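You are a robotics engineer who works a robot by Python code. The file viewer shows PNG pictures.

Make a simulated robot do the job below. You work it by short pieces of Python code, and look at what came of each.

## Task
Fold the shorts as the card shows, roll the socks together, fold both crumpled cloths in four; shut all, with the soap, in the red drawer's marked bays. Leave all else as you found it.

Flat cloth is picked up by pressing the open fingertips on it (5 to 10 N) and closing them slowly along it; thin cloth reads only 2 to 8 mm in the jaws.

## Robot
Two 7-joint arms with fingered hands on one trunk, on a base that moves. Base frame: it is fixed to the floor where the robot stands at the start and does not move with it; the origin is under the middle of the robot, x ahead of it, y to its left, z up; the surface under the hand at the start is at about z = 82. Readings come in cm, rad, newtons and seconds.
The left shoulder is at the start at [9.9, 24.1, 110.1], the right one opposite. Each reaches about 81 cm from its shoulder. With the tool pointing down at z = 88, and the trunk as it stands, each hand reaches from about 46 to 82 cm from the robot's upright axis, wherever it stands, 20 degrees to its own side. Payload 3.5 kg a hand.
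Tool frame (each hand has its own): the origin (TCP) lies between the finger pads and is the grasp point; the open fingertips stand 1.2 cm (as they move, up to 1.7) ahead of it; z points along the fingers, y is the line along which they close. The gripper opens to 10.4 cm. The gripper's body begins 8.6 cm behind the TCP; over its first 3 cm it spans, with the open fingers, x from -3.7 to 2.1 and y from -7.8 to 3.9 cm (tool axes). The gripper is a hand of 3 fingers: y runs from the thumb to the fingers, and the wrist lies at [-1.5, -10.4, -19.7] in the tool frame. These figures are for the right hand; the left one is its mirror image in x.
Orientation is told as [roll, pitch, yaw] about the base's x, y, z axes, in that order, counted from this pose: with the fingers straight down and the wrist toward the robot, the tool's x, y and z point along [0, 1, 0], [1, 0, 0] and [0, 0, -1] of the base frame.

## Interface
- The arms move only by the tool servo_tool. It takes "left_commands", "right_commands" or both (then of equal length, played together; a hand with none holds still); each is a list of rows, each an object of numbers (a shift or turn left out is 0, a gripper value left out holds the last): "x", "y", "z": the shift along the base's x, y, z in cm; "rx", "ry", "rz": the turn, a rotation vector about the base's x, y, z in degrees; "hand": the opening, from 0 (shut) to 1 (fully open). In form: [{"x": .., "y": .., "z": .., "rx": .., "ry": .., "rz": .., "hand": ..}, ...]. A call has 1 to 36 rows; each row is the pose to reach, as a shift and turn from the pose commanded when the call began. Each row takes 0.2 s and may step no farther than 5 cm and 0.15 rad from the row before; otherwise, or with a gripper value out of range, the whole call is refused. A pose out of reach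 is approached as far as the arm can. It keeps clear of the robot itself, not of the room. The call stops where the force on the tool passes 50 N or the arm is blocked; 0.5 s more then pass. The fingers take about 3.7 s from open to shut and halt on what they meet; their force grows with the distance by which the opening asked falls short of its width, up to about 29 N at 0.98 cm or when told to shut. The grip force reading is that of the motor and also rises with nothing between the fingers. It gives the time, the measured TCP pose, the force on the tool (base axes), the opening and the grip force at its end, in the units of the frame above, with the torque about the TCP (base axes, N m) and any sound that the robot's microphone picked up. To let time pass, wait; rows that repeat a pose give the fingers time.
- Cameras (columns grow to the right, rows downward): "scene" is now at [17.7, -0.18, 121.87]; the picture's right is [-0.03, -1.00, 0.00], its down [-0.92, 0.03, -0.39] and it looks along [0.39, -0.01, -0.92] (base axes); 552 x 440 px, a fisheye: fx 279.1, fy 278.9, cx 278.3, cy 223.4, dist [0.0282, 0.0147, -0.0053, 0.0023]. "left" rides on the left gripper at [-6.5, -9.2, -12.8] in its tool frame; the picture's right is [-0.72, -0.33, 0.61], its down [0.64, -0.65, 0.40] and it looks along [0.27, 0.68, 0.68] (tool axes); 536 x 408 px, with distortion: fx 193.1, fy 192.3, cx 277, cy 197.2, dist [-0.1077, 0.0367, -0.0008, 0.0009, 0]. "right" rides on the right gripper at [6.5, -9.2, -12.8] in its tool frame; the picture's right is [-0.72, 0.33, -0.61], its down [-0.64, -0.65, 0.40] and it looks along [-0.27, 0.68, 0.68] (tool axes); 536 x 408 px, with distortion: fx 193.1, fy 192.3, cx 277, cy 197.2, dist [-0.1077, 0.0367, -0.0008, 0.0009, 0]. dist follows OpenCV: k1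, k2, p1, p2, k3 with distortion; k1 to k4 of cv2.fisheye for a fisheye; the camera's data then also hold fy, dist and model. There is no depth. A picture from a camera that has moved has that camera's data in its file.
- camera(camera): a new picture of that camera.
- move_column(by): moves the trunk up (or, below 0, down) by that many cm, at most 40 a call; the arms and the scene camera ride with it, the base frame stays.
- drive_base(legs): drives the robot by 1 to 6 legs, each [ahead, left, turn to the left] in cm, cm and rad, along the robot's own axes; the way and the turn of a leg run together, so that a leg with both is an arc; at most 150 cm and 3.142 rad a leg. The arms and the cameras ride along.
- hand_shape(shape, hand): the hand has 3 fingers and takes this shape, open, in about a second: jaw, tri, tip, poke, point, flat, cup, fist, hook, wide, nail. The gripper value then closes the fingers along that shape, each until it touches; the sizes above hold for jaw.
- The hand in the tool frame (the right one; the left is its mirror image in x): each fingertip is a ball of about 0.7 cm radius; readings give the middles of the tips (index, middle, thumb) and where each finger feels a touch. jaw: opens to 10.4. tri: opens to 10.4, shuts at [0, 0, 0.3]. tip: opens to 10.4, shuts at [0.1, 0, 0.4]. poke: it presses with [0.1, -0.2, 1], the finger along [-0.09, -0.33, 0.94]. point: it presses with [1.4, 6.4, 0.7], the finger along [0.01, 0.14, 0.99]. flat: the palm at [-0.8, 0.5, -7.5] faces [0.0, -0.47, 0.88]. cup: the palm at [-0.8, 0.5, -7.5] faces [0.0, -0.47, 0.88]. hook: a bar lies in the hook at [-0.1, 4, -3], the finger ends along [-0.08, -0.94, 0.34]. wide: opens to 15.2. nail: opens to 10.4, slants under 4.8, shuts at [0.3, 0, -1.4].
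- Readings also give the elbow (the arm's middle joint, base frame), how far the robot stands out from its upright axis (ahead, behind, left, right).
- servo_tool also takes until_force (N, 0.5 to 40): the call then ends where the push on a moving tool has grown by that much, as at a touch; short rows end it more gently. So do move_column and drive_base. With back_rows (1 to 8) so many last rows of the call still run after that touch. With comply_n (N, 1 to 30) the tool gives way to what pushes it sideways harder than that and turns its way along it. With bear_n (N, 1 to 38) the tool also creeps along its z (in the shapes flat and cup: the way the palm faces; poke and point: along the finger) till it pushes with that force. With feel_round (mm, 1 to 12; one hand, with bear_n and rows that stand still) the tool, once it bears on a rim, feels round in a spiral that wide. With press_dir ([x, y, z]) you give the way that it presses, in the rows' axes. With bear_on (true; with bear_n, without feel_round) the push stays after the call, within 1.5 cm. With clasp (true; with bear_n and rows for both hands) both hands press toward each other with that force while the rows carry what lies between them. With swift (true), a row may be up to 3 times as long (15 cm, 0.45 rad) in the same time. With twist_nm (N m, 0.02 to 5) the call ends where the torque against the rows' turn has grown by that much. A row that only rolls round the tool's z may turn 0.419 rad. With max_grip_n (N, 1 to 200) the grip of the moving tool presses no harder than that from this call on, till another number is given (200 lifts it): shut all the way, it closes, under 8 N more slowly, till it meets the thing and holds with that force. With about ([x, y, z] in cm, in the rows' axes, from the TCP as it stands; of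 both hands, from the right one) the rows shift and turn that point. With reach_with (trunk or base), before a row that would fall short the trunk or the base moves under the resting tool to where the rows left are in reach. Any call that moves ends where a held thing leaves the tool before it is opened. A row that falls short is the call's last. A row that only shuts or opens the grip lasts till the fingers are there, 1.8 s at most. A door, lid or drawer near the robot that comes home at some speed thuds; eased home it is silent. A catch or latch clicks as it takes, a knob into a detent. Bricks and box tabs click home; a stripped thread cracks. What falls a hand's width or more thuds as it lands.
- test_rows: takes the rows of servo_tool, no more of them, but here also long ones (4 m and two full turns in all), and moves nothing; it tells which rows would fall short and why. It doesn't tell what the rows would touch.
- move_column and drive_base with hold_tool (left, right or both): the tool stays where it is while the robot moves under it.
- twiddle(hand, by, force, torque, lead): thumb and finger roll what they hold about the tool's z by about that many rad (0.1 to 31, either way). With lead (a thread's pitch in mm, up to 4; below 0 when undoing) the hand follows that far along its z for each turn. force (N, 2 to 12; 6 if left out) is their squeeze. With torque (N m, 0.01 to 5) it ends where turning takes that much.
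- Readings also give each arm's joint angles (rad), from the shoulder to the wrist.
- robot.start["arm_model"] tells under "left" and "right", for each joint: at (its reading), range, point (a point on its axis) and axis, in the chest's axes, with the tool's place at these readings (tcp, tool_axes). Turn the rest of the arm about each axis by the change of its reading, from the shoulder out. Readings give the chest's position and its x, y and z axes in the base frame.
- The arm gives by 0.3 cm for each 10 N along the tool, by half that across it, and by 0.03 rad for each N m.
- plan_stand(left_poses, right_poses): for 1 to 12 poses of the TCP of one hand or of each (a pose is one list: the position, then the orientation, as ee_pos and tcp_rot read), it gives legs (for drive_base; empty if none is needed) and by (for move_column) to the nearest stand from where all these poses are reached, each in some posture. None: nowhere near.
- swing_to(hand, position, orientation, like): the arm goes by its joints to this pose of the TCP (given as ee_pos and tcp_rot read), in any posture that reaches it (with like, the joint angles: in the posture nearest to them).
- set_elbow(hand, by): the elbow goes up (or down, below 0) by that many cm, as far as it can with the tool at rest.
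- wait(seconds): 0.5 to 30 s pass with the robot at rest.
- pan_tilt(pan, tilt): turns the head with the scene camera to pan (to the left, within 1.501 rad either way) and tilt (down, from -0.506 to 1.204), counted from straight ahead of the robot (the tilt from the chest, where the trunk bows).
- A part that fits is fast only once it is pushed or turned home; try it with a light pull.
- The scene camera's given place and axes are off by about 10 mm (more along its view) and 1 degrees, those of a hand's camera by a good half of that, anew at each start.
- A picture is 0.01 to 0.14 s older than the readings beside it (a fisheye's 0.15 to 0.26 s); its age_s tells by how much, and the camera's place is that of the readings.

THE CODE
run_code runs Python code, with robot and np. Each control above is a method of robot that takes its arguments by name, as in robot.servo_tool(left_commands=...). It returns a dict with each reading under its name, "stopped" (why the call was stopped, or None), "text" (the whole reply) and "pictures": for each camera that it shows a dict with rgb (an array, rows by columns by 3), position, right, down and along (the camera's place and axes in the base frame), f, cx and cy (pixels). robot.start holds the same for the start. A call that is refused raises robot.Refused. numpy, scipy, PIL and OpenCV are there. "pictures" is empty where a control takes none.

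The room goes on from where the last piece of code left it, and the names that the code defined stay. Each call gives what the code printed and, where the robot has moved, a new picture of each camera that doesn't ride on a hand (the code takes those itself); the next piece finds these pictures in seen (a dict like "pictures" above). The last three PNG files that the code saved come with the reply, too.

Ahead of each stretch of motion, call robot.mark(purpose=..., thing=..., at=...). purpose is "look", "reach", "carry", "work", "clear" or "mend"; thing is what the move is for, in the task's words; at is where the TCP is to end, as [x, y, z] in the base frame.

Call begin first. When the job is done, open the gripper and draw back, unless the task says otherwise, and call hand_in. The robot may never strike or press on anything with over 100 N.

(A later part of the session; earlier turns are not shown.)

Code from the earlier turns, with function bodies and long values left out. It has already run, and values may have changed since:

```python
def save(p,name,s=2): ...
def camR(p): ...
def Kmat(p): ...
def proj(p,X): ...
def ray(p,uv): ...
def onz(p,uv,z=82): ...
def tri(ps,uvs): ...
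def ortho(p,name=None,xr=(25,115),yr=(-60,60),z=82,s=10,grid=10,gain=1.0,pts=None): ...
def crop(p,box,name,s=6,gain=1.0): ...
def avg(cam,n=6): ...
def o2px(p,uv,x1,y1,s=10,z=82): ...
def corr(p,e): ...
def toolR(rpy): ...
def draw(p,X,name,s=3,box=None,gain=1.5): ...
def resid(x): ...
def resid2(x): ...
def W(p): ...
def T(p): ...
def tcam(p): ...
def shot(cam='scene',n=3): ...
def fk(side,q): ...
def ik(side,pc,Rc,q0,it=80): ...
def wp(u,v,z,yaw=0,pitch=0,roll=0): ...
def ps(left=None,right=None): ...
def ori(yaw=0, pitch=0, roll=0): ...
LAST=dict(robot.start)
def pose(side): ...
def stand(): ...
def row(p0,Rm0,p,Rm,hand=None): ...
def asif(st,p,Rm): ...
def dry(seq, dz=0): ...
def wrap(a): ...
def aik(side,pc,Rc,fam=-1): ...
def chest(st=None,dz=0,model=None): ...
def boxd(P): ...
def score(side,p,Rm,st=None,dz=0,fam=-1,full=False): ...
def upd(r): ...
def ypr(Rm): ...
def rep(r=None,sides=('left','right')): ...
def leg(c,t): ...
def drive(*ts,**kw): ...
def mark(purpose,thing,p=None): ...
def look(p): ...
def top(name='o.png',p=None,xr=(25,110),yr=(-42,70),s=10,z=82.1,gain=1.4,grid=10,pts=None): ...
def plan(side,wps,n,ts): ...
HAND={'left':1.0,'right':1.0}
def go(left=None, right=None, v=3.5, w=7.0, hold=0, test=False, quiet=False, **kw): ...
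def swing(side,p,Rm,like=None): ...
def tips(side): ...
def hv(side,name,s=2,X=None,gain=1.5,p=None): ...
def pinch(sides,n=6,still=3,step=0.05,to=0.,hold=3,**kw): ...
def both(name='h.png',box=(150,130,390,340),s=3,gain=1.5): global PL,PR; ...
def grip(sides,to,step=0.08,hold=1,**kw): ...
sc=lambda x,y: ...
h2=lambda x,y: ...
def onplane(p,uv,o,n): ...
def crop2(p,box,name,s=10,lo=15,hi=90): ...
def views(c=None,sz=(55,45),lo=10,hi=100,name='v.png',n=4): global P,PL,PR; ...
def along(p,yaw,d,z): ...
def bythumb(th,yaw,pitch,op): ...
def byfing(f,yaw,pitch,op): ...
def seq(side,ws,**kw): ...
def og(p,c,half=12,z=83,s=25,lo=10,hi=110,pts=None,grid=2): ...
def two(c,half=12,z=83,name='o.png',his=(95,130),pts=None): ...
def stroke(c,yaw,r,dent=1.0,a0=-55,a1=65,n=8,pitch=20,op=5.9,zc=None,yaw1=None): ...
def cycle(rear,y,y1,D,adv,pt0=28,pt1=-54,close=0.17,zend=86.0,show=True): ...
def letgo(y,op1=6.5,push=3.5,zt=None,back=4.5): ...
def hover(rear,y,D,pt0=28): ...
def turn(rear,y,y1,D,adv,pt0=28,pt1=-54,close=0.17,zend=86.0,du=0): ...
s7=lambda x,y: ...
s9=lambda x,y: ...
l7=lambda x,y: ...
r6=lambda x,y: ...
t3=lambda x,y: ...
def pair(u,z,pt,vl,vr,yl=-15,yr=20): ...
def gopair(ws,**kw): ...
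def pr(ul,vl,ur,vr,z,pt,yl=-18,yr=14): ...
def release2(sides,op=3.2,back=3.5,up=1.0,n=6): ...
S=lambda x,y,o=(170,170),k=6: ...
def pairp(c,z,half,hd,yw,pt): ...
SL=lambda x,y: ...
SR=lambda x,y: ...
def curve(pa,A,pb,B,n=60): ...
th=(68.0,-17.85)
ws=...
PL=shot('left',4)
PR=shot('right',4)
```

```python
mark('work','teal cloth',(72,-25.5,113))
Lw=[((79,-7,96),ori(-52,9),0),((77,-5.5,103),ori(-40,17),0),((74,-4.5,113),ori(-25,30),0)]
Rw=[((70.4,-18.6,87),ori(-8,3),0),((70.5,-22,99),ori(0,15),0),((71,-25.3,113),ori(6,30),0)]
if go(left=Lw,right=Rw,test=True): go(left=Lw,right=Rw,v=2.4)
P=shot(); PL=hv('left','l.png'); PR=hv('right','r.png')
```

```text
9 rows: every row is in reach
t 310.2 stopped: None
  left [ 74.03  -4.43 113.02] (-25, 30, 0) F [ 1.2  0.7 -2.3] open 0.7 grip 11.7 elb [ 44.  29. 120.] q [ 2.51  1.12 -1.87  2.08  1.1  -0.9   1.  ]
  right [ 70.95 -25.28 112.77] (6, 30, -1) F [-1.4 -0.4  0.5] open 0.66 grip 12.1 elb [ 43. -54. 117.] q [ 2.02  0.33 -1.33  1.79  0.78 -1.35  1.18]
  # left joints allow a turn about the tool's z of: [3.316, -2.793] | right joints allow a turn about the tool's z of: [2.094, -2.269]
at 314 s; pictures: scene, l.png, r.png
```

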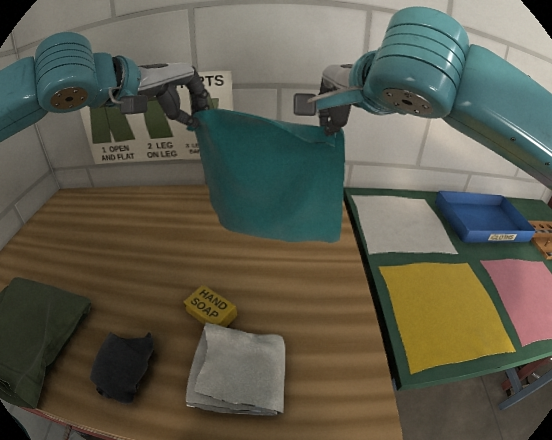

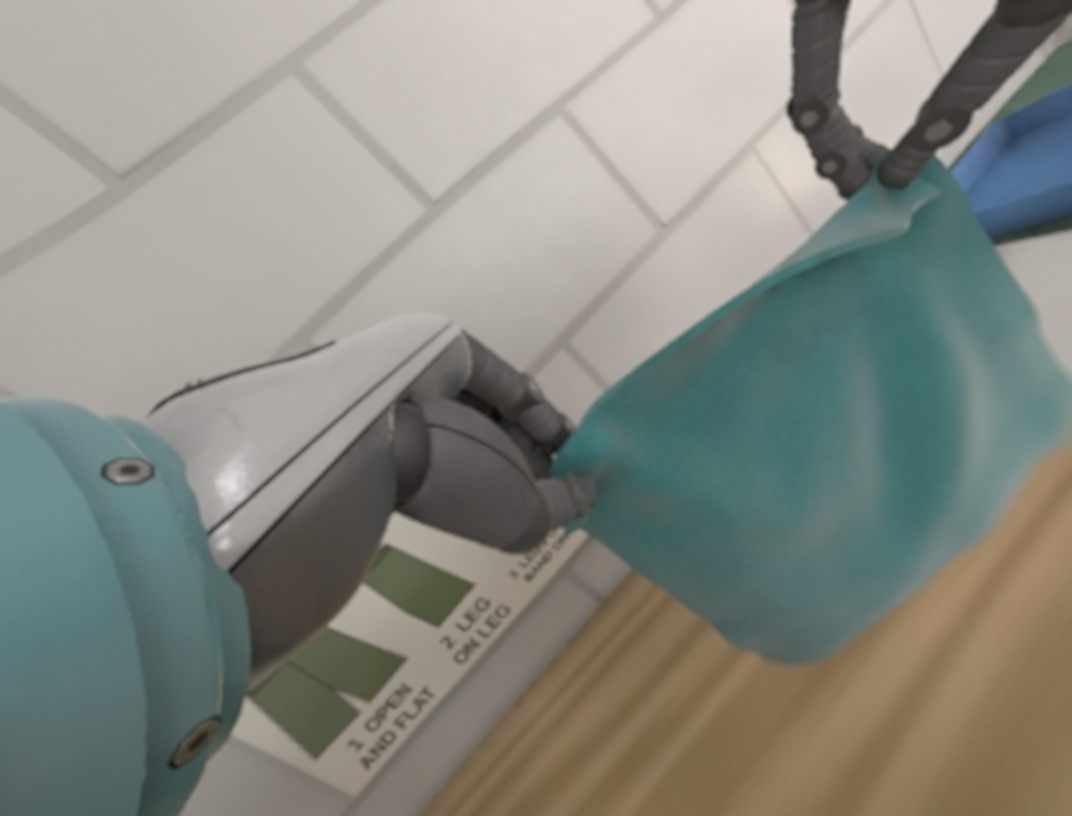

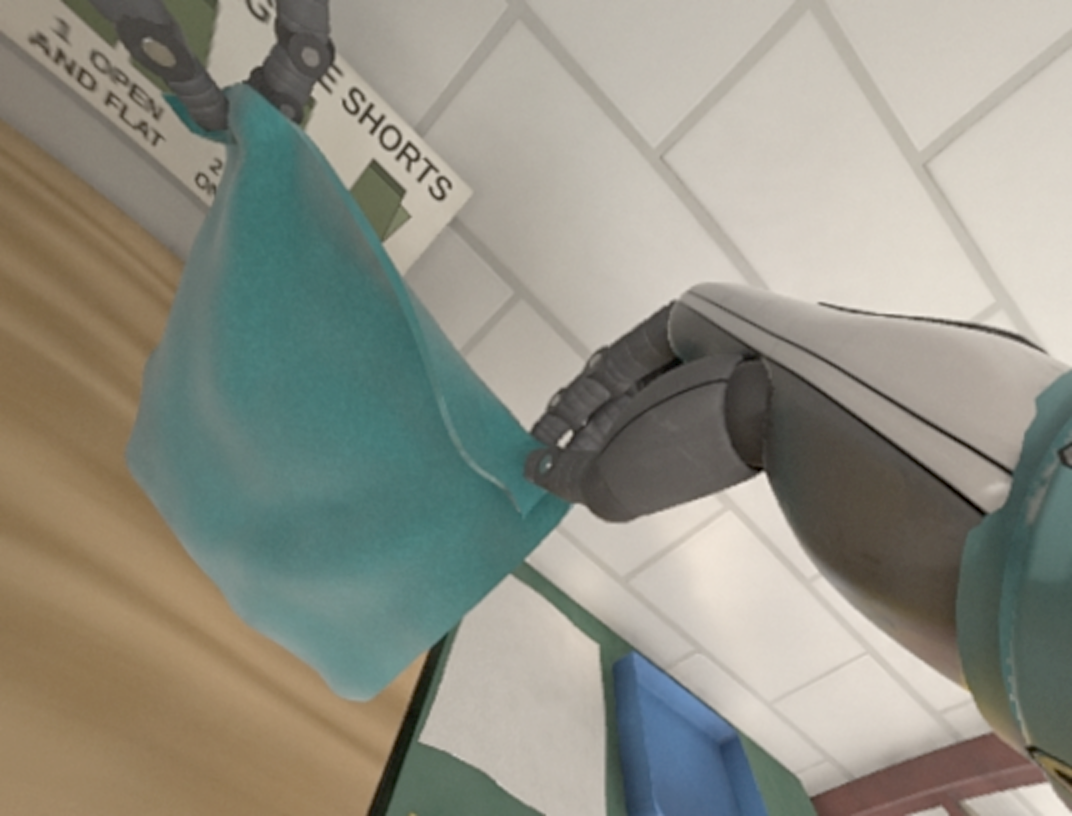

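```python
P=shot(n=6); PL=shot('left',6); PR=shot('right',6)
print('bl',tri([P,PL,PR],[(221,226),h2(810,662),h2(128,462)]))
print('br',tri([P,PR],[(339,241),h2(365,699)]))
print('kink',tri([P,PL,PR],[(211,205),h2(722,635),h2(153,352)]))
print('flapR',tri([PL,PR],[h2(942,194),h2(523,515)]), 'flapL',tri([PL,PR],[h2(567,532),h2(165,97)]))
crop2(P,(170,85,370,260),'s.png',5,5,110); crop2(PR,(50,150,300,365),'r.png',4,30,160); crop2(PL,(270,100,536,345),'l.png',4,30,160)
```

```text
bl (array([77.52507423, -6.10786304, 87.93443795]), [0.8309974278768623, 0.13487463843404657, 0.7902969086106262])
br (array([ 73.5303656 , -30.52295363,  88.16154963]), [0.05834043021766, 0.05834043021765607])
kink (array([79.77054577, -3.10507717, 93.37292155]), [0.8904999519337259, 0.2295200715279851, 0.9246763273007768])
flapR (array([ 70.71530525, -26.21011204, 109.99183113]), [0.1236897568687597, 0.12368975686873981]) flapL (array([ 74.30572216,  -2.4835502 , 111.55179945]), [0.014304701456596075, 0.01430470145657861])
at 314 s; pictures: s.png, r.png, l.png
```

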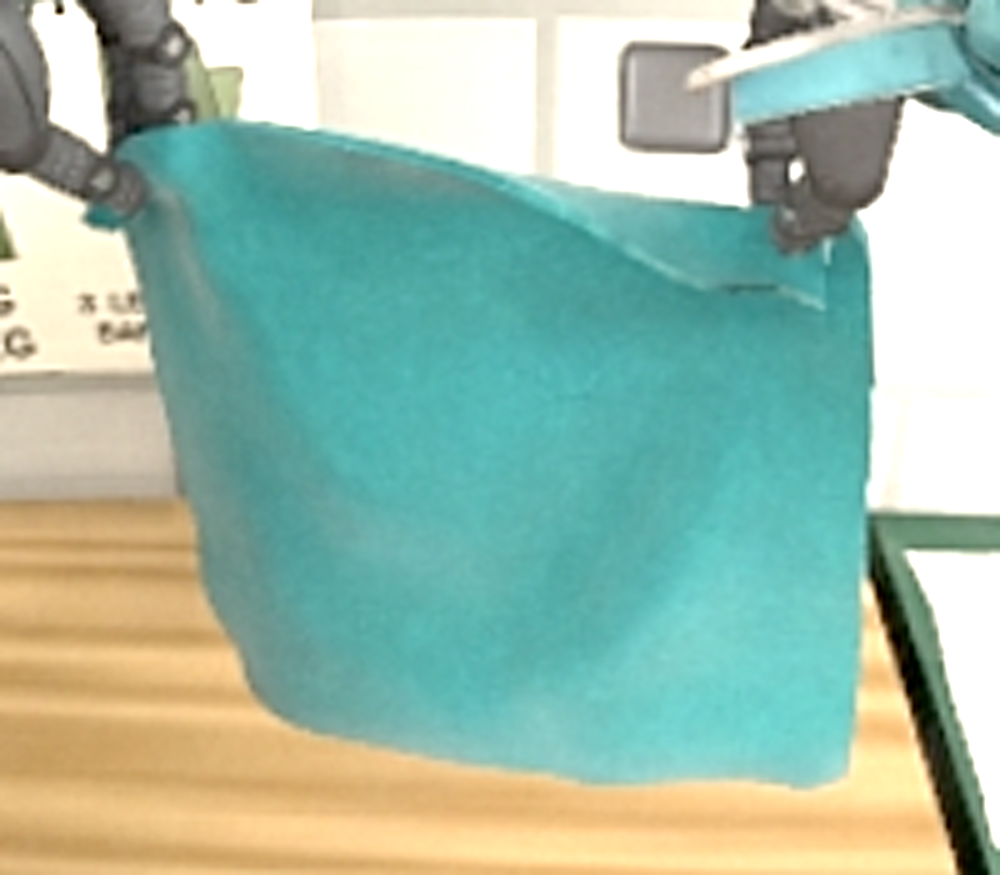

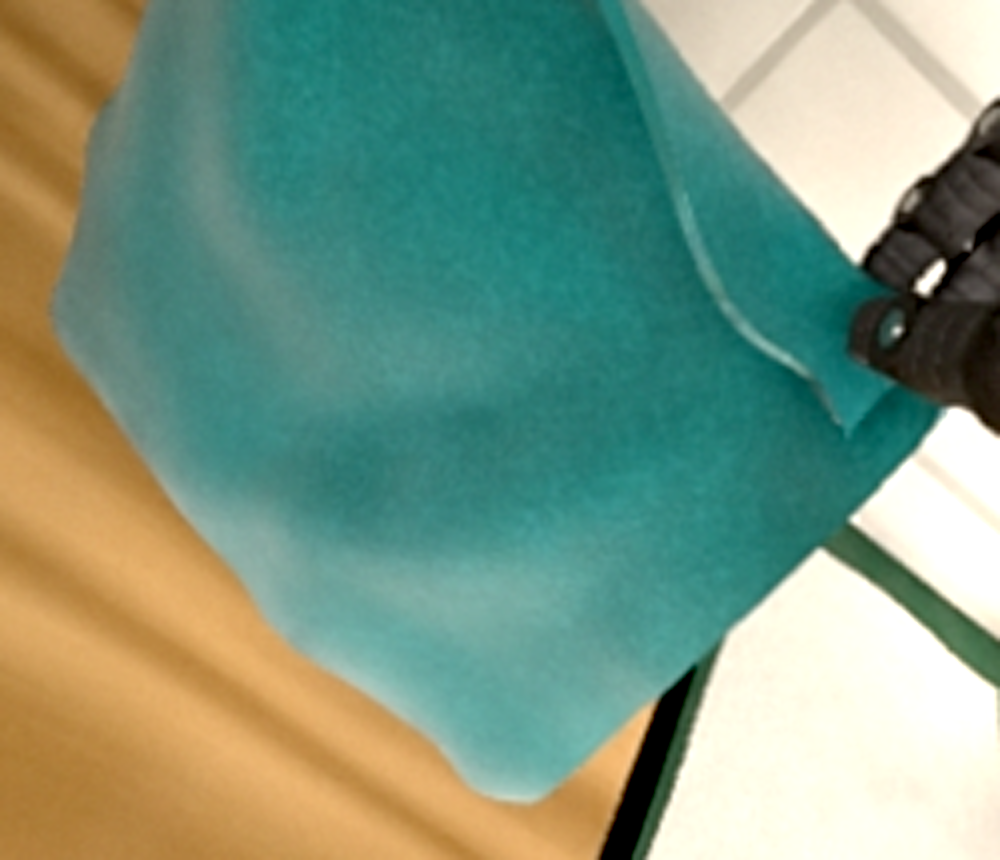

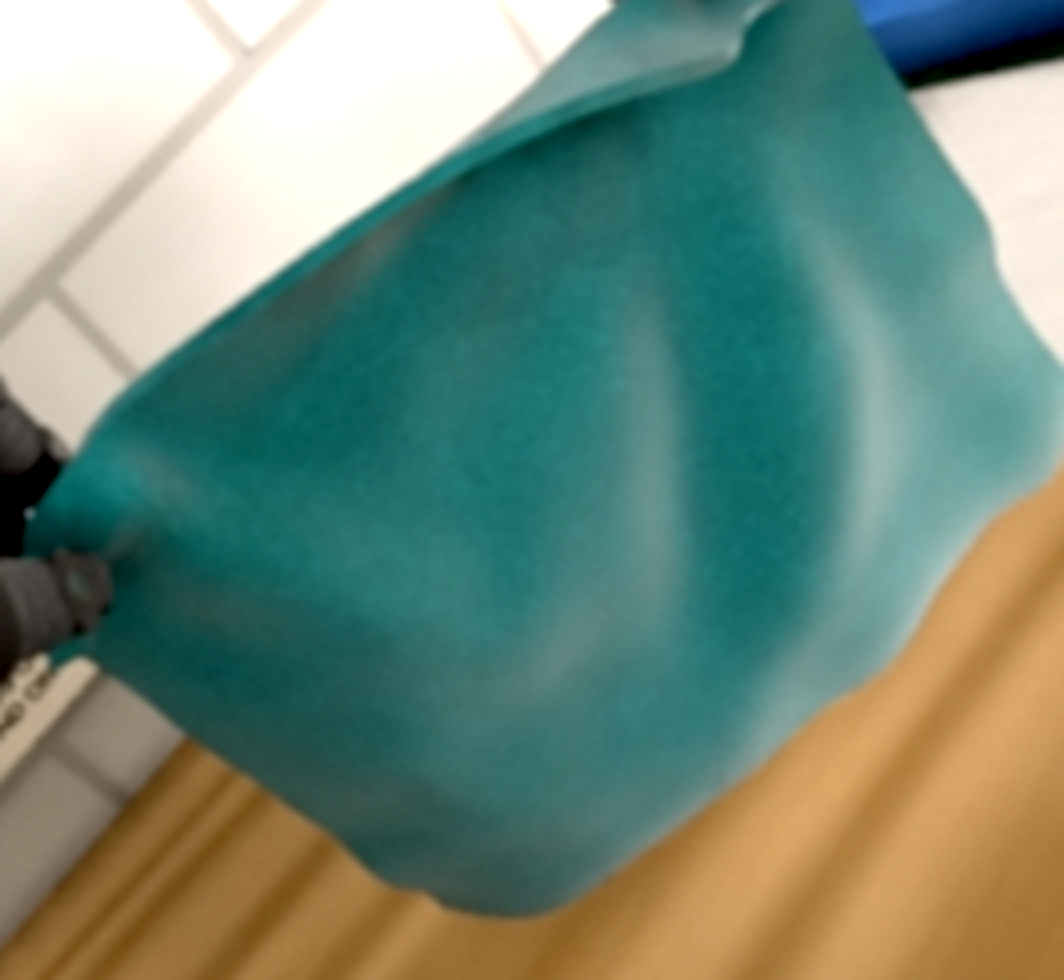

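```python
def tp(uc,z,pt,vc=-16.3,half=10.45,hd=-8,yl=-25,yr=6,dzl=0):
    a=np.radians(hd); n=np.array([-np.sin(a),np.cos(a)]); c=np.array([uc,vc])
    return (np.r_[c+half*n,z+dzl],ori(yl,pt),0),(np.r_[c-half*n,z],ori(yr,pt),0)
for a in [(64,111,15),(63,107.5,10),(72,106,18),(82,103,28),(90,100,35),(93,99,38),(95,98,40),(93,95,35)]:
    L_,R_=tp(*a); print(a,round(score('left',*L_[:2]),2),round(score('right',*R_[:2]),2))
ws=[tp(66,111,17),tp(63.5,107.3,10),tp(72,106,18,vc=-16.8),tp(82,103,28,vc=-17.3),tp(91,99.5,38,vc=-17.8)]
go(left=[a for a,b in ws],right=[b for a,b in ws],test=True)
```

```text
(64, 111, 15) 0.31 0.41
(63, 107.5, 10) 0.28 0.44
(72, 106, 18) 0.47 0.76
(82, 103, 28) 0.75 0.65
(90, 100, 35) 0.99 0.38
(93, 99, 38) 0.73 0.14
(95, 98, 40) 0.55 -0.04
(93, 95, 35) 0.67 0.07
13 rows: every row is in reach
at 314 s; pictures: scene
```

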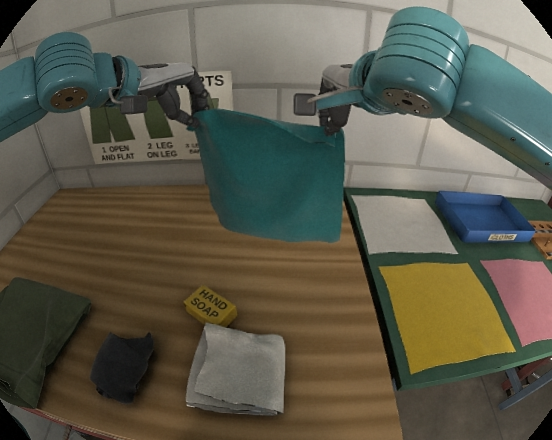

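```python
ws=[tp(67,111.3,18,vc=-14.7),tp(64.3,107.3,10,vc=-14.5),tp(72,106,18,vc=-15.3),tp(82,103,28,vc=-16.3),tp(88,101,34,vc=-17)]
mark('work','teal cloth',ws[-1][1][0])
gopair(ws,v=2.2,w=5)
P=shot(); PL=hv('left','l.png'); PR=hv('right','r.png'); crop2(P,(170,130,390,320),'s.png',5,5,150)
```

```text
11 rows: every row is in reach
t 317.5 stopped: None
  left [ 89.46  -6.76 100.98] (-25, 34, 0) F [ 1.3  0.6 -1.7] open 0.62 grip 12.1 elb [ 52.  22. 114.] q [ 2.05  0.84 -1.89  1.52  0.69 -0.46  1.14]
  right [ 86.53 -27.31 101.  ] (6, 34, 0) F [-1.5 -0.5 -0.1] open 0.62 grip 12.0 elb [ 46. -49. 109.] q [ 1.76  0.14 -1.44  1.15  0.51 -0.79  1.06]
  # left joints allow a turn about the tool's z of: [0.175, -2.269] | right joints allow a turn about the tool's z of: [1.047, -0.349]
at 318 s; pictures: scene, l.png, r.png, s.png
```

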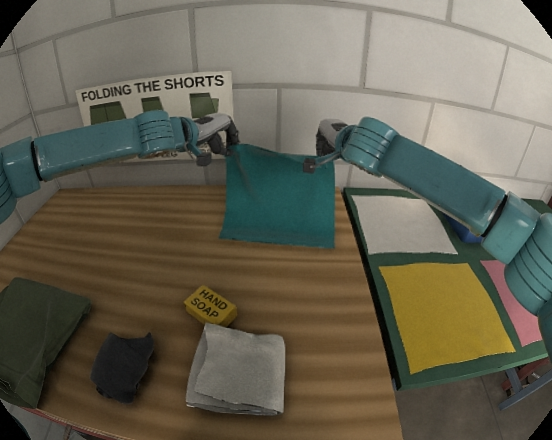

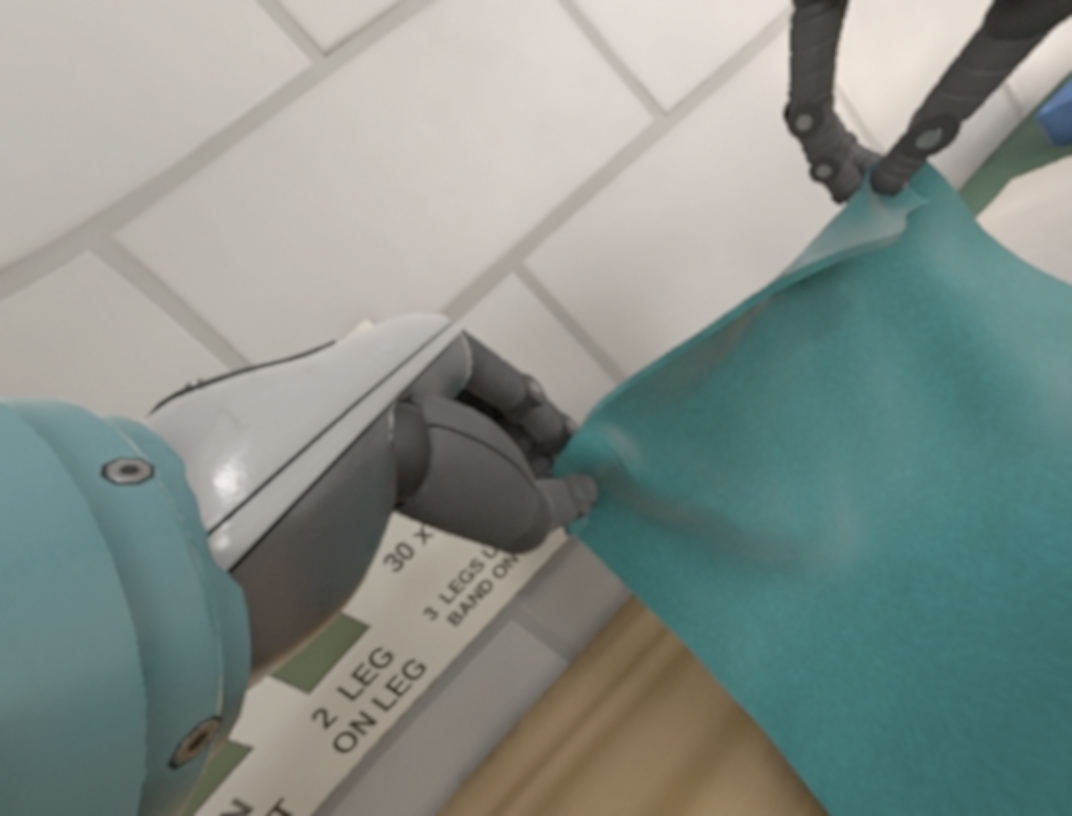

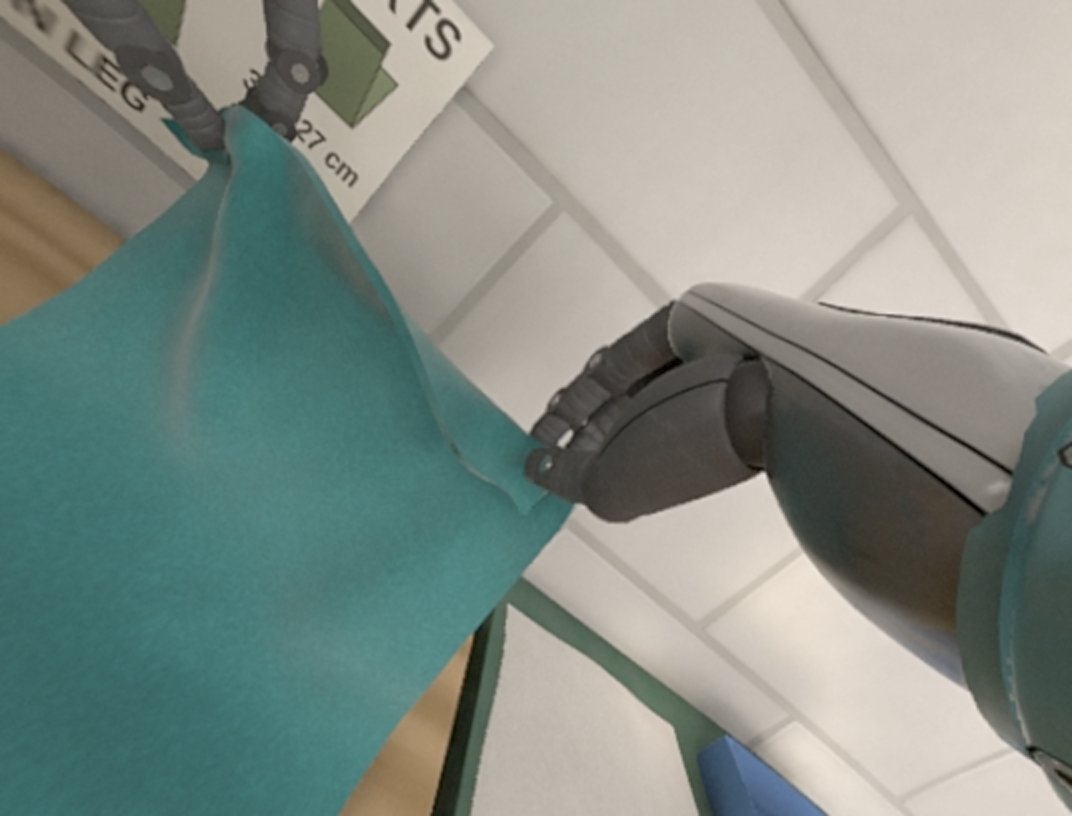

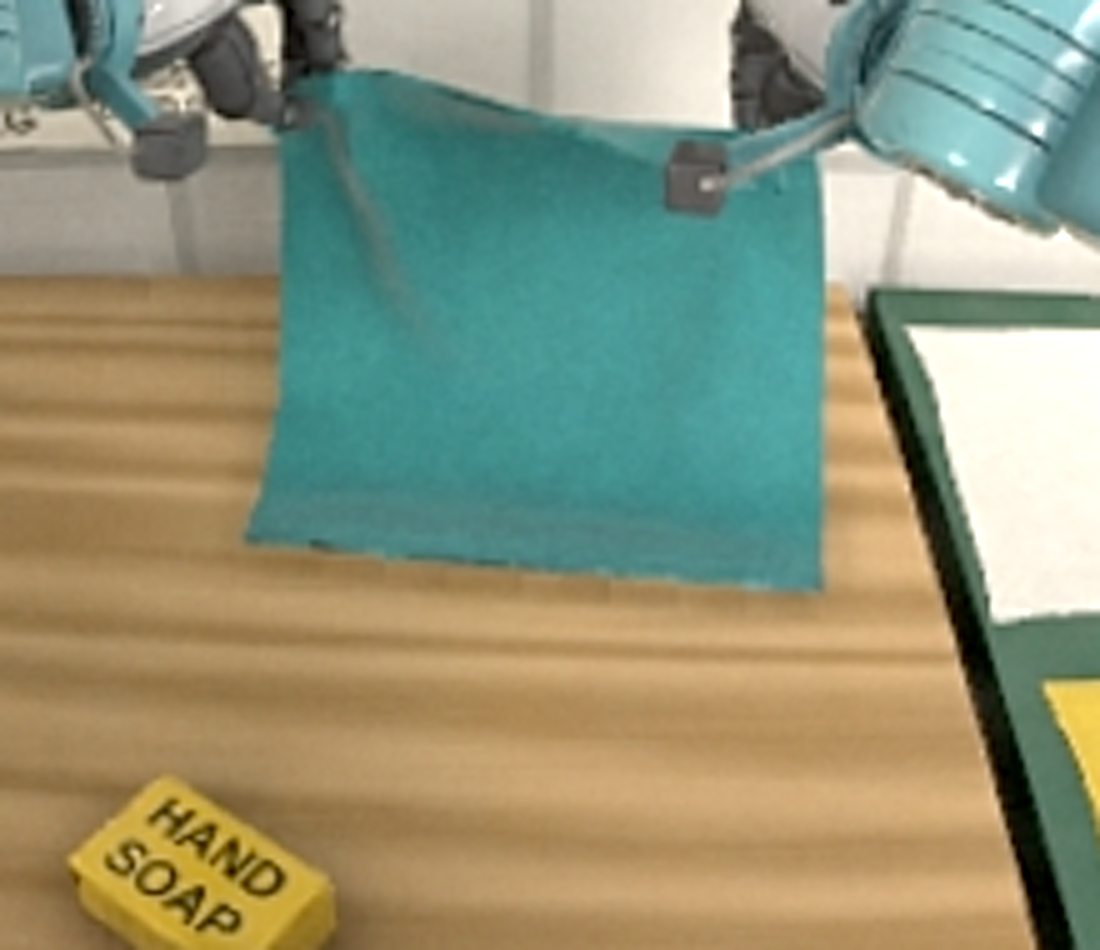

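```python
print(onz(P,[S(246,541,(170,130),5),S(822,591,(170,130),5)],82.3).round(1))
# side edges: intersect with the vertical planes through the side edges
for pts,p0,n in [([(246,541),(262,500),(272,440),(280,350),(282,250),(280,130)],None,None)]:
    pass
bl,br=onz(P,[S(246,541,(170,130),5),S(822,591,(170,130),5)],82.3); print(np.linalg.norm(bl-br),np.degrees(np.arctan2(-(bl-br)[0],(bl-br)[1])))
def curve2(pa,A,pb,B,n=80):
    A=np.array(A,float); B=np.array(B,float); t=np.linspace(0,len(B)-1,n); Bi=np.c_[np.interp(t,range(len(B)),B[:,0]),np.interp(t,range(len(B)),B[:,1])]
    for a in A:
        rs=[tri([pa,pb],[a,b]) for b in Bi]; e=np.array([r[1][0] for r in rs]); i=np.argmin(e); print(rs[i][0].round(1),round(e[i],2))
s5=lambda L:[S(x,y,(170,130),5) for x,y in L]
curve2(PR,[h2(*a) for a in [(208,168),(125,243),(60,292),(2,325)]],P,s5([(246,541),(262,500),(272,440),(280,350),(282,250),(280,130)]))
curve2(PL,[h2(*a) for a in [(930,163),(975,222),(1020,262),(1070,284)]],P,s5([(822,591),(824,400),(826,250),(820,160)]))
```

```text
[[ 80.6  -3.6  82.3]
 [ 77.8 -30.8  82.3]]
27.408694155172803 -5.838183439430508
[92.7 -4.7 98.1] 0.07
[91.3 -4.6 92.5] 0.06
[90.4 -4.3 88.6] 0.02
[89.6 -4.1 86.2] 0.03
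[ 86.7 -29.9  99.4] 0.04
[ 86.9 -30.6  95.2] 0.04
[ 86.5 -31.   91.9] 0.04
[ 85.6 -31.1  89.8] 0.03
at 318 s; pictures: none, as the robot has not moved
```

```python
def tq(ul,ur,z,pl,pr_,vl=-6.55,vr=-27.35,yl=-20,yr=4): return ((ul,vl,z),ori(yl,pl),0),((ur,vr,z),ori(yr,pr_),0)
W1=[tq(90.5,88,96.5,28,30,yl=-24,yr=6),tq(89.5,87.5,92,15,22),tq(86.5,85.3,88.5,0,12),tq(84.6,83.6,85.8,-10,6),tq(84.2,83.3,84.3,-10,6)]
for L_,R_ in W1: print(round(score('left',*L_[:2]),2),round(score('right',*R_[:2]),2),'|',round(score('left',*L_[:2],st=(12.5,-15.4,-4)),2),round(score('right',*R_[:2],st=(12.5,-15.4,-4)),2))
go(left=[a for a,b in W1],right=[b for a,b in W1],test=True)
print([l for l in LAST['text'].split('\n') if l.startswith(('trunk','stands'))])
```

```text
0.96 0.35 | 0.66 0.78
0.78 0.21 | 0.48 0.64
0.62 0.14 | 0.31 0.58
0.45 0.11 | 0.14 0.55
0.47 0.13 | 0.17 0.56
8 rows: every row is in reach
['trunk travel left (down, up): [-19.7, 55.7]', 'stands out: [79.0, 24.0, 52.0, 32.0]']
at 318 s; pictures: scene
```

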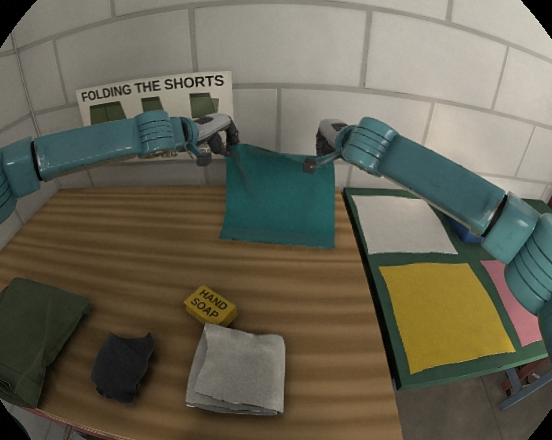

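```python
ws=W1[:3]+[tq(84.8,83.8,86.6,-8,7)]
mark('work','teal cloth',ws[-1][1][0])
go(left=[a for a,b in ws],right=[b for a,b in ws],v=1.9,w=5)
P=shot(); PL=hv('left','l.png'); PR=hv('right','r.png'); crop2(P,(190,160,370,280),'s.png',6,5,150)
```

```text
t 320.6 stopped: None
  left [84.79 -6.5  86.62] (-20, -8, 0) F [ 0.4 -0.7  0. ] open 0.59 grip 12.2 elb [ 56.  13. 114.] q [ 1.99  0.53 -2.04  1.1   1.66 -0.85  0.48]
  right [ 83.79 -27.35  86.54] (4, 7, 0) F [ 0.9 -0.   0.8] open 0.62 grip 11.7 elb [ 46. -43. 106.] q [ 1.66 -0.05 -1.47  0.76  0.94 -0.89  0.69]
  # left joints allow a turn about the tool's z of: [0.698, -1.222] | right joints allow a turn about the tool's z of: [0.524, -0.349]
at 321 s; pictures: scene, l.png, r.png, s.png
```

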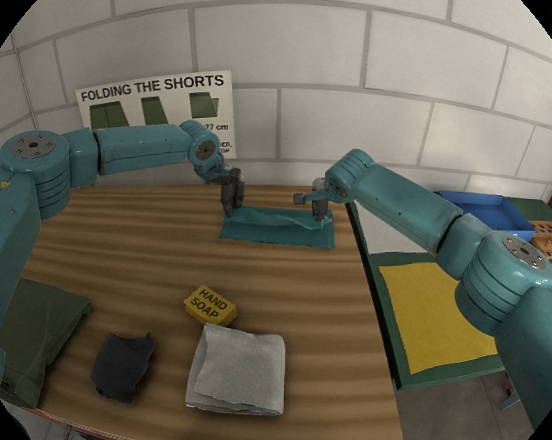

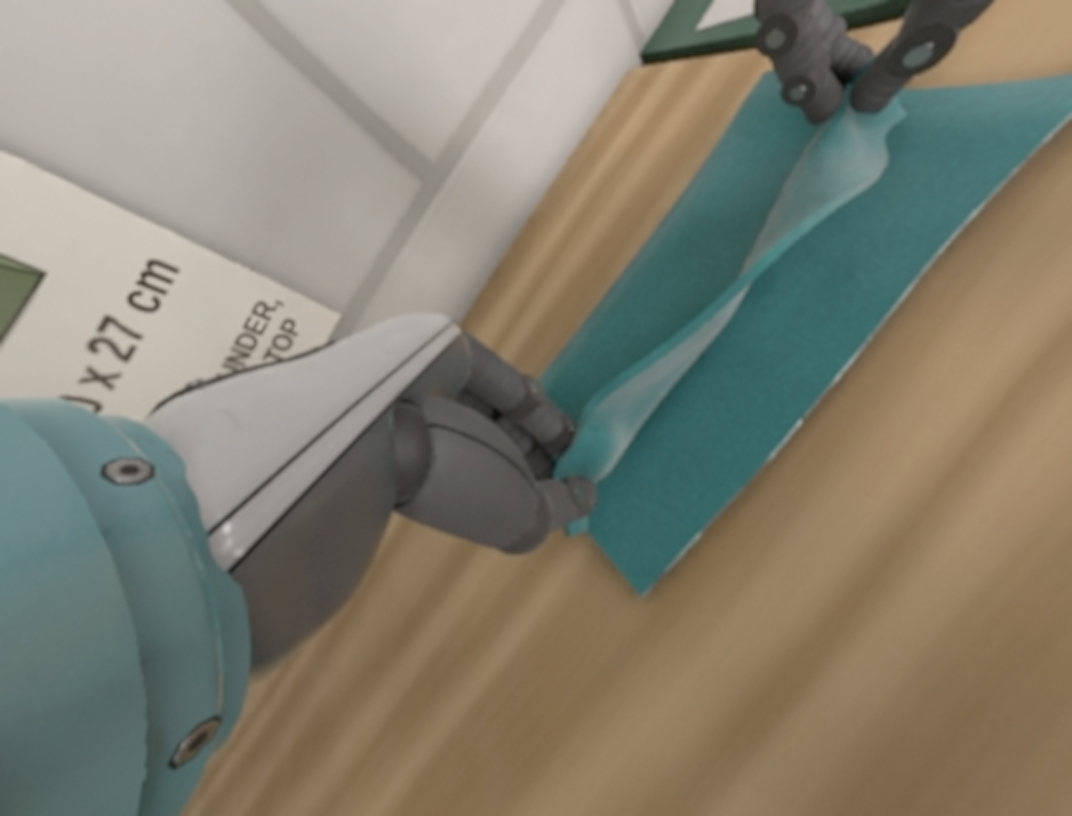

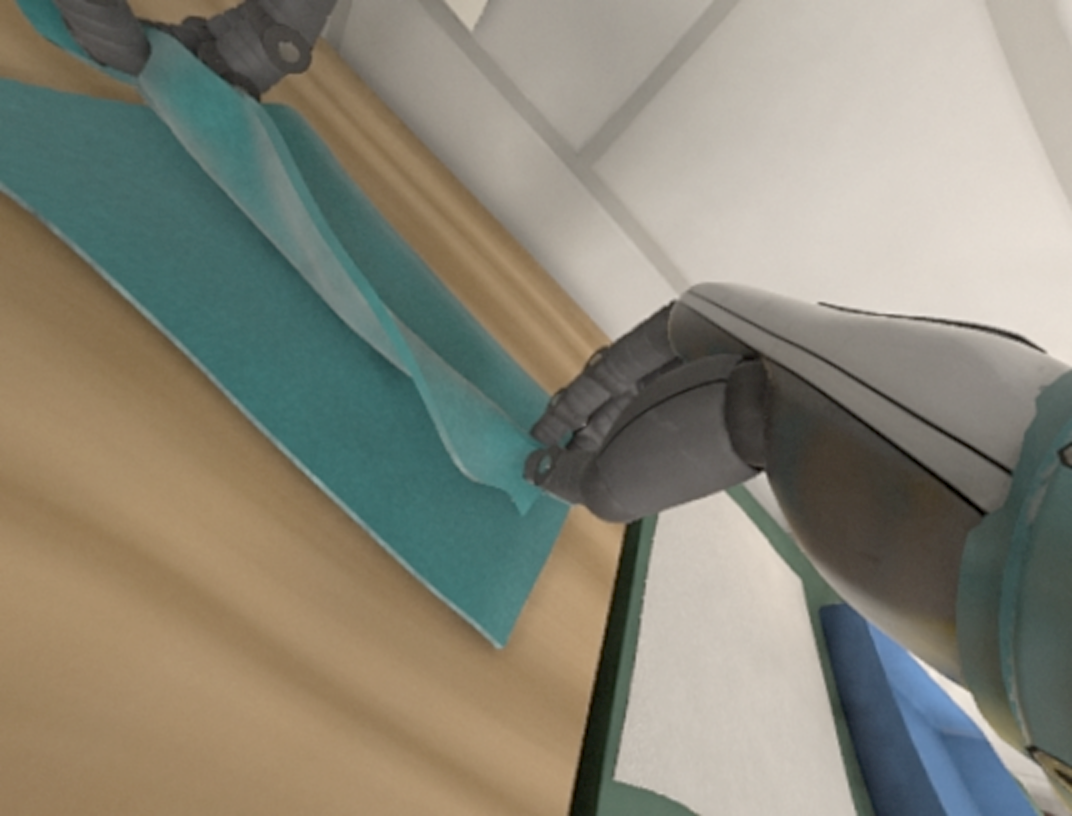

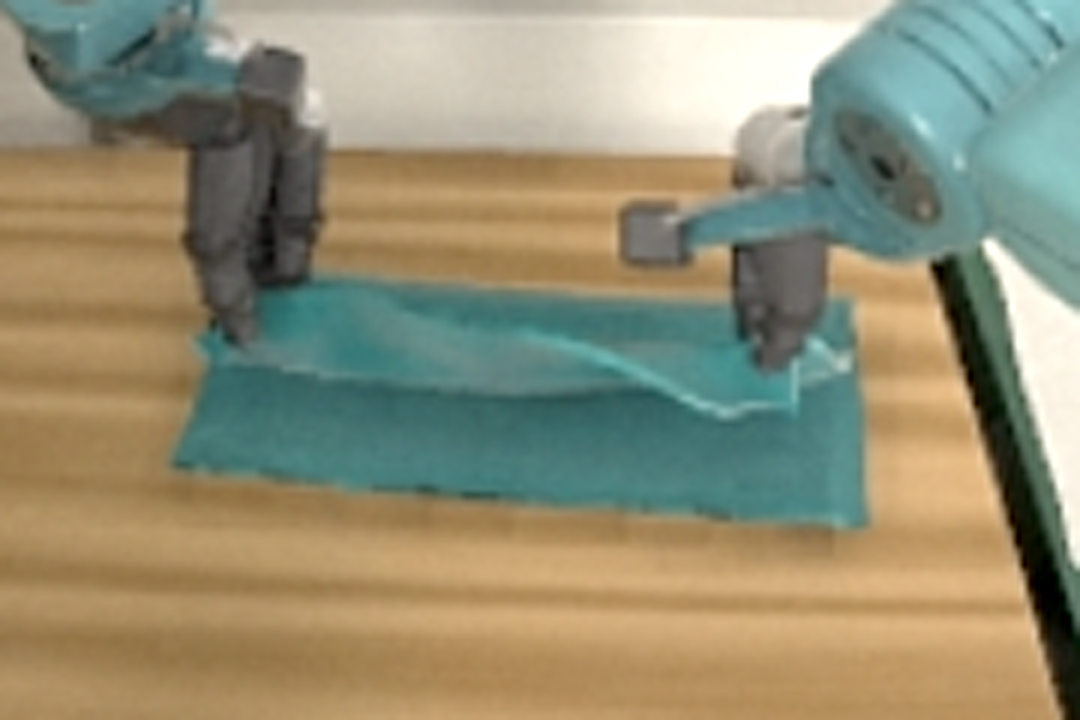

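```python
s6=lambda x,y:S(x,y,(190,160),6)
print('bl',onz(PL,h2(643,596),82.3).round(1),onz(P,s6(172,466),82.3).round(1),'br',onz(PR,h2(501,648),82.3).round(1),onz(P,s6(868,528),82.3).round(1))
print('fold R',tri([P,PL],[s6(852,299),h2(767,71)]))
for z in (82.8,83.3):
    print(z,'fold L',onz(PR,[h2(290,106),h2(350,180),h2(450,292),h2(545,395)],z).round(1).tolist(),onz(PL,[h2(540,378),h2(620,278),h2(700,175),h2(767,71)],z).round(1).tolist())
print('flapR',tri([PL,PR],[h2(907,113),h2(523,515)]), 'flapL',tri([PL,PR],[h2(567,532),h2(20,5)]))
print('hem mid',tri([PL,PR],[h2(748,278),h2(410,370)]), tri([PL,PR],[h2(886,170),h2(466,474)]))
```

```text
bl [[80.9 -3.5 82.3]] [[80.7 -3.4 82.3]] br [[ 78.2 -30.9  82.3]] [[ 77.8 -30.9  82.3]]
fold R (array([ 91.26359189, -31.9099979 ,  83.68544674]), [0.03195130749329739, 0.03195130749331314])
82.8 fold L [[94.7, -3.5, 82.8], [93.6, -9.3, 82.8], [92.6, -18.3, 82.8], [91.8, -27.0, 82.8]] [[93.8, -9.0, 82.8], [92.7, -17.1, 82.8], [91.9, -25.1, 82.8], [92.1, -33.1, 82.8]]
83.3 fold L [[94.0, -4.1, 83.3], [92.9, -9.7, 83.3], [91.9, -18.5, 83.3], [91.2, -26.8, 83.3]] [[93.3, -9.0, 83.3], [92.3, -16.9, 83.3], [91.5, -24.7, 83.3], [91.6, -32.4, 83.3]]
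flapR (array([ 82.9626216 , -28.61932666,  83.68128036]), [0.05661021990142994, 0.05661021990145013]) flapL (array([84.62086416, -3.94315726, 84.93838181]), [0.11304506797651533, 0.11304506797655743])
hem mid (array([ 86.23366008, -20.11023997,  81.82631568]), [0.3374283651787263, 0.3374283651787319]) (array([ 82.09882066, -25.11187071,  84.37694315]), [0.11792874657407659, 0.1179287465740729])
at 321 s; pictures: none, as the robot has not moved
```

```python
ws=[tq(84.0,82.3,85.6,-6,7,vl=-6.4,vr=-27.4),tq(84.1,82.7,84.8,-3,7,vl=-6.3,vr=-27.4),tq(84.2,83.2,84.1,0,7,vl=-6.3,vr=-27.4)]
mark('work','teal cloth',ws[-1][1][0])
go(left=[a for a,b in ws],right=[b for a,b in ws],v=0.8,w=4,quiet=True)
mark('clear','teal cloth',(81,-27.4,85))
release2(('left','right'),op=3.2,back=3.5,up=0.8,n=8)
print(tips('left').round(1),tips('right').round(1))
P=shot(); PL=hv('left','l.png'); PR=hv('right','r.png'); crop2(P,(190,160,370,280),'s.png',6,5,150)
```

```text
t 324.7 stopped: None
  left [82.72 -5.76 85.09] (-20, 0, 0) F [ 0.3 -0.8 -0.8] open 3.15 grip 0.1 elb [ 54.  17. 114.] q [ 2.04  0.67 -2.13  1.42  1.35 -0.68  0.82]
  right [ 81.45 -27.4   85.36] (4, 7, 0) F [-0.6 -0.7  0.6] open 3.28 grip 0.1 elb [ 46. -46. 105.] q [ 1.64  0.04 -1.52  0.97  0.87 -0.94  0.83]
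  # left joints allow a turn about the tool's z of: [1.222, -1.745] | right joints allow a turn about the tool's z of: [0.873, -0.698]
[[84.7 -7.2 84.7]
 [85.3 -5.5 84.7]
 [80.5 -5.  84.8]] [[ 83.7 -26.6  85.3]
 [ 84.  -28.3  85.3]
 [ 79.1 -27.5  84.8]]
at 325 s; pictures: scene, l.png, r.png, s.png
```

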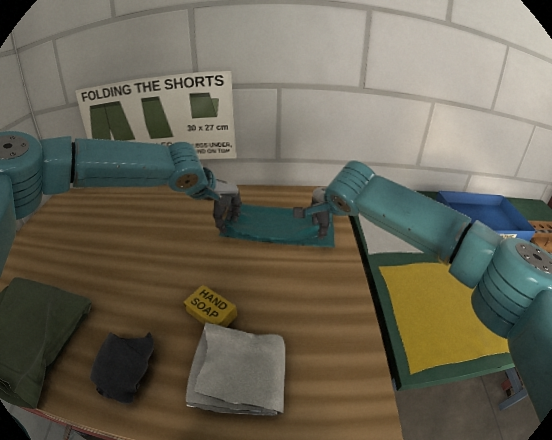

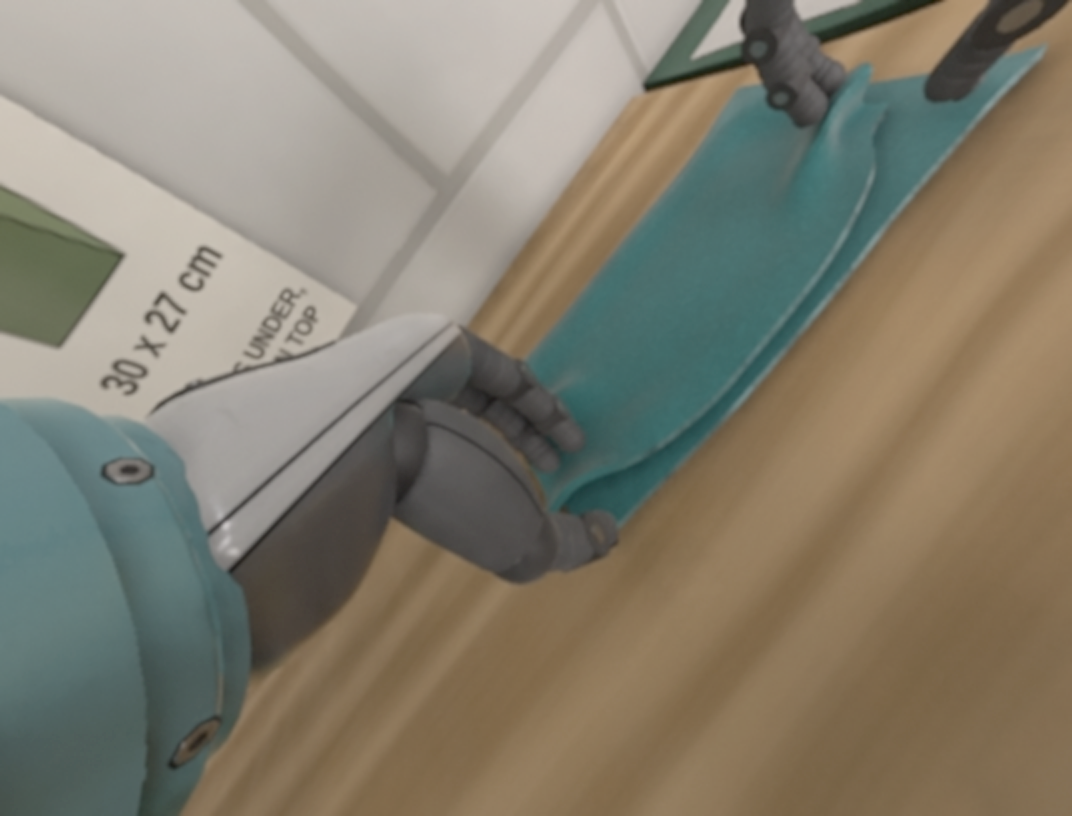

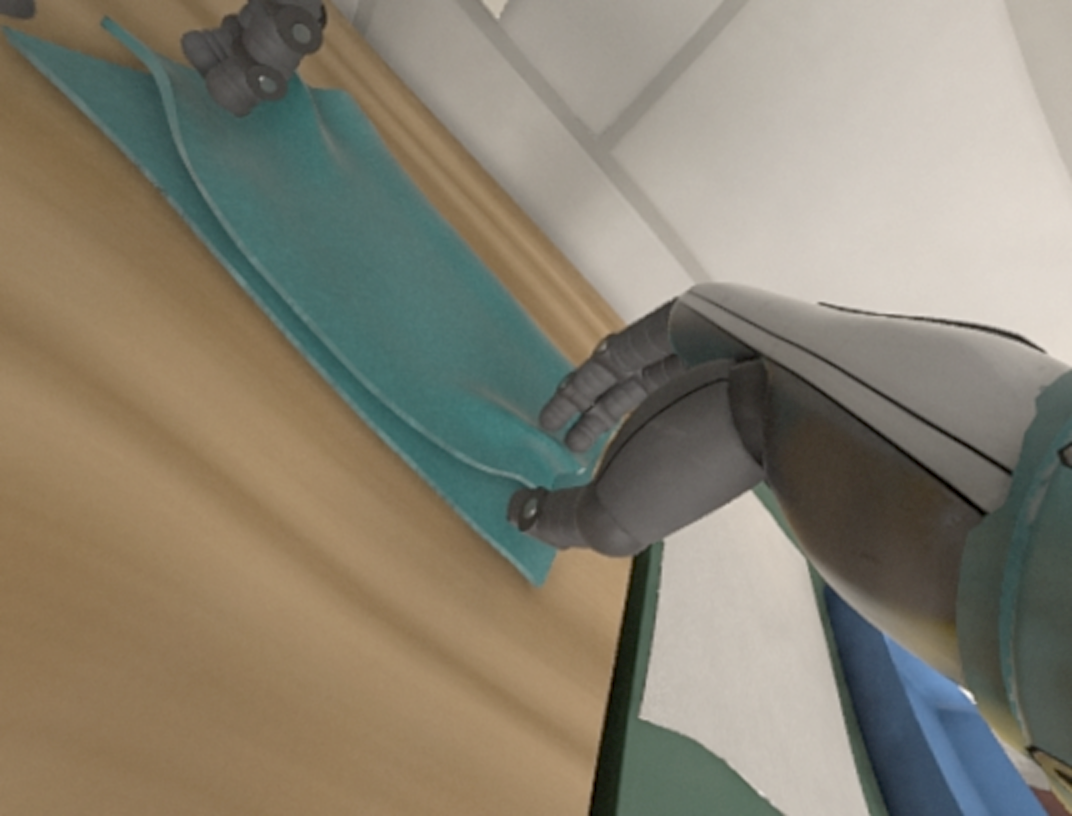

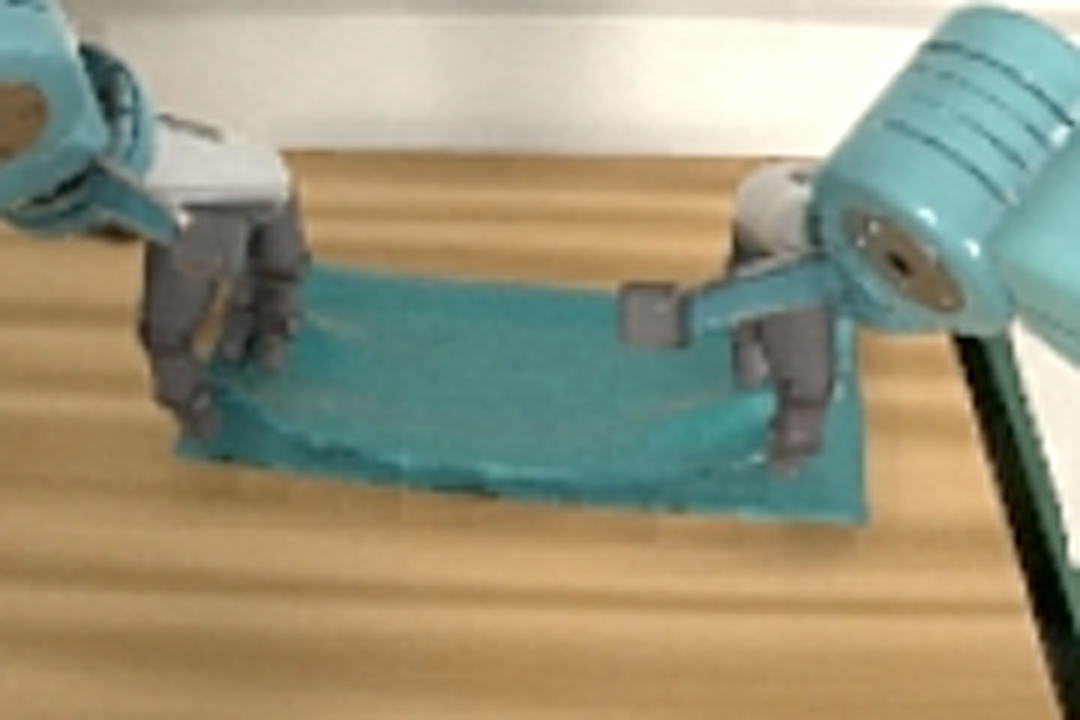

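```python
PL=shot('left',6); PR=shot('right',6)
crop2(PL,(360,10,536,130),'l.png',6,40,170); crop2(PR,(205,170,325,300),'r.png',8,30,150)
print('cornerR',tri([PL,PR],[h2(887,107),h2(540,490)]),'ridgeR',tri([PL,PR],[h2(868,65),h2(584,471)]),'hem',tri([PL,PR],[h2(874,170),h2(474,466)]))
print('cornerL',tri([P,PR],[s6(205,360),h2(103,22)]))
```

```text
cornerR (array([ 82.11825594, -28.77766545,  82.79302671]), [0.027911068928767963, 0.02791106892873699]) ridgeR (array([ 83.34621464, -29.66186371,  84.43146774]), [0.12362684822589236, 0.123626848225901]) hem (array([ 81.04069904, -25.51512482,  82.28933534]), [0.005679341491706399, 0.0056793414917121155])
cornerL (array([83.63096831, -4.61990637, 84.73216837]), [0.581850727215259, 0.5818507272152322])
at 325 s; pictures: l.png, r.png
```

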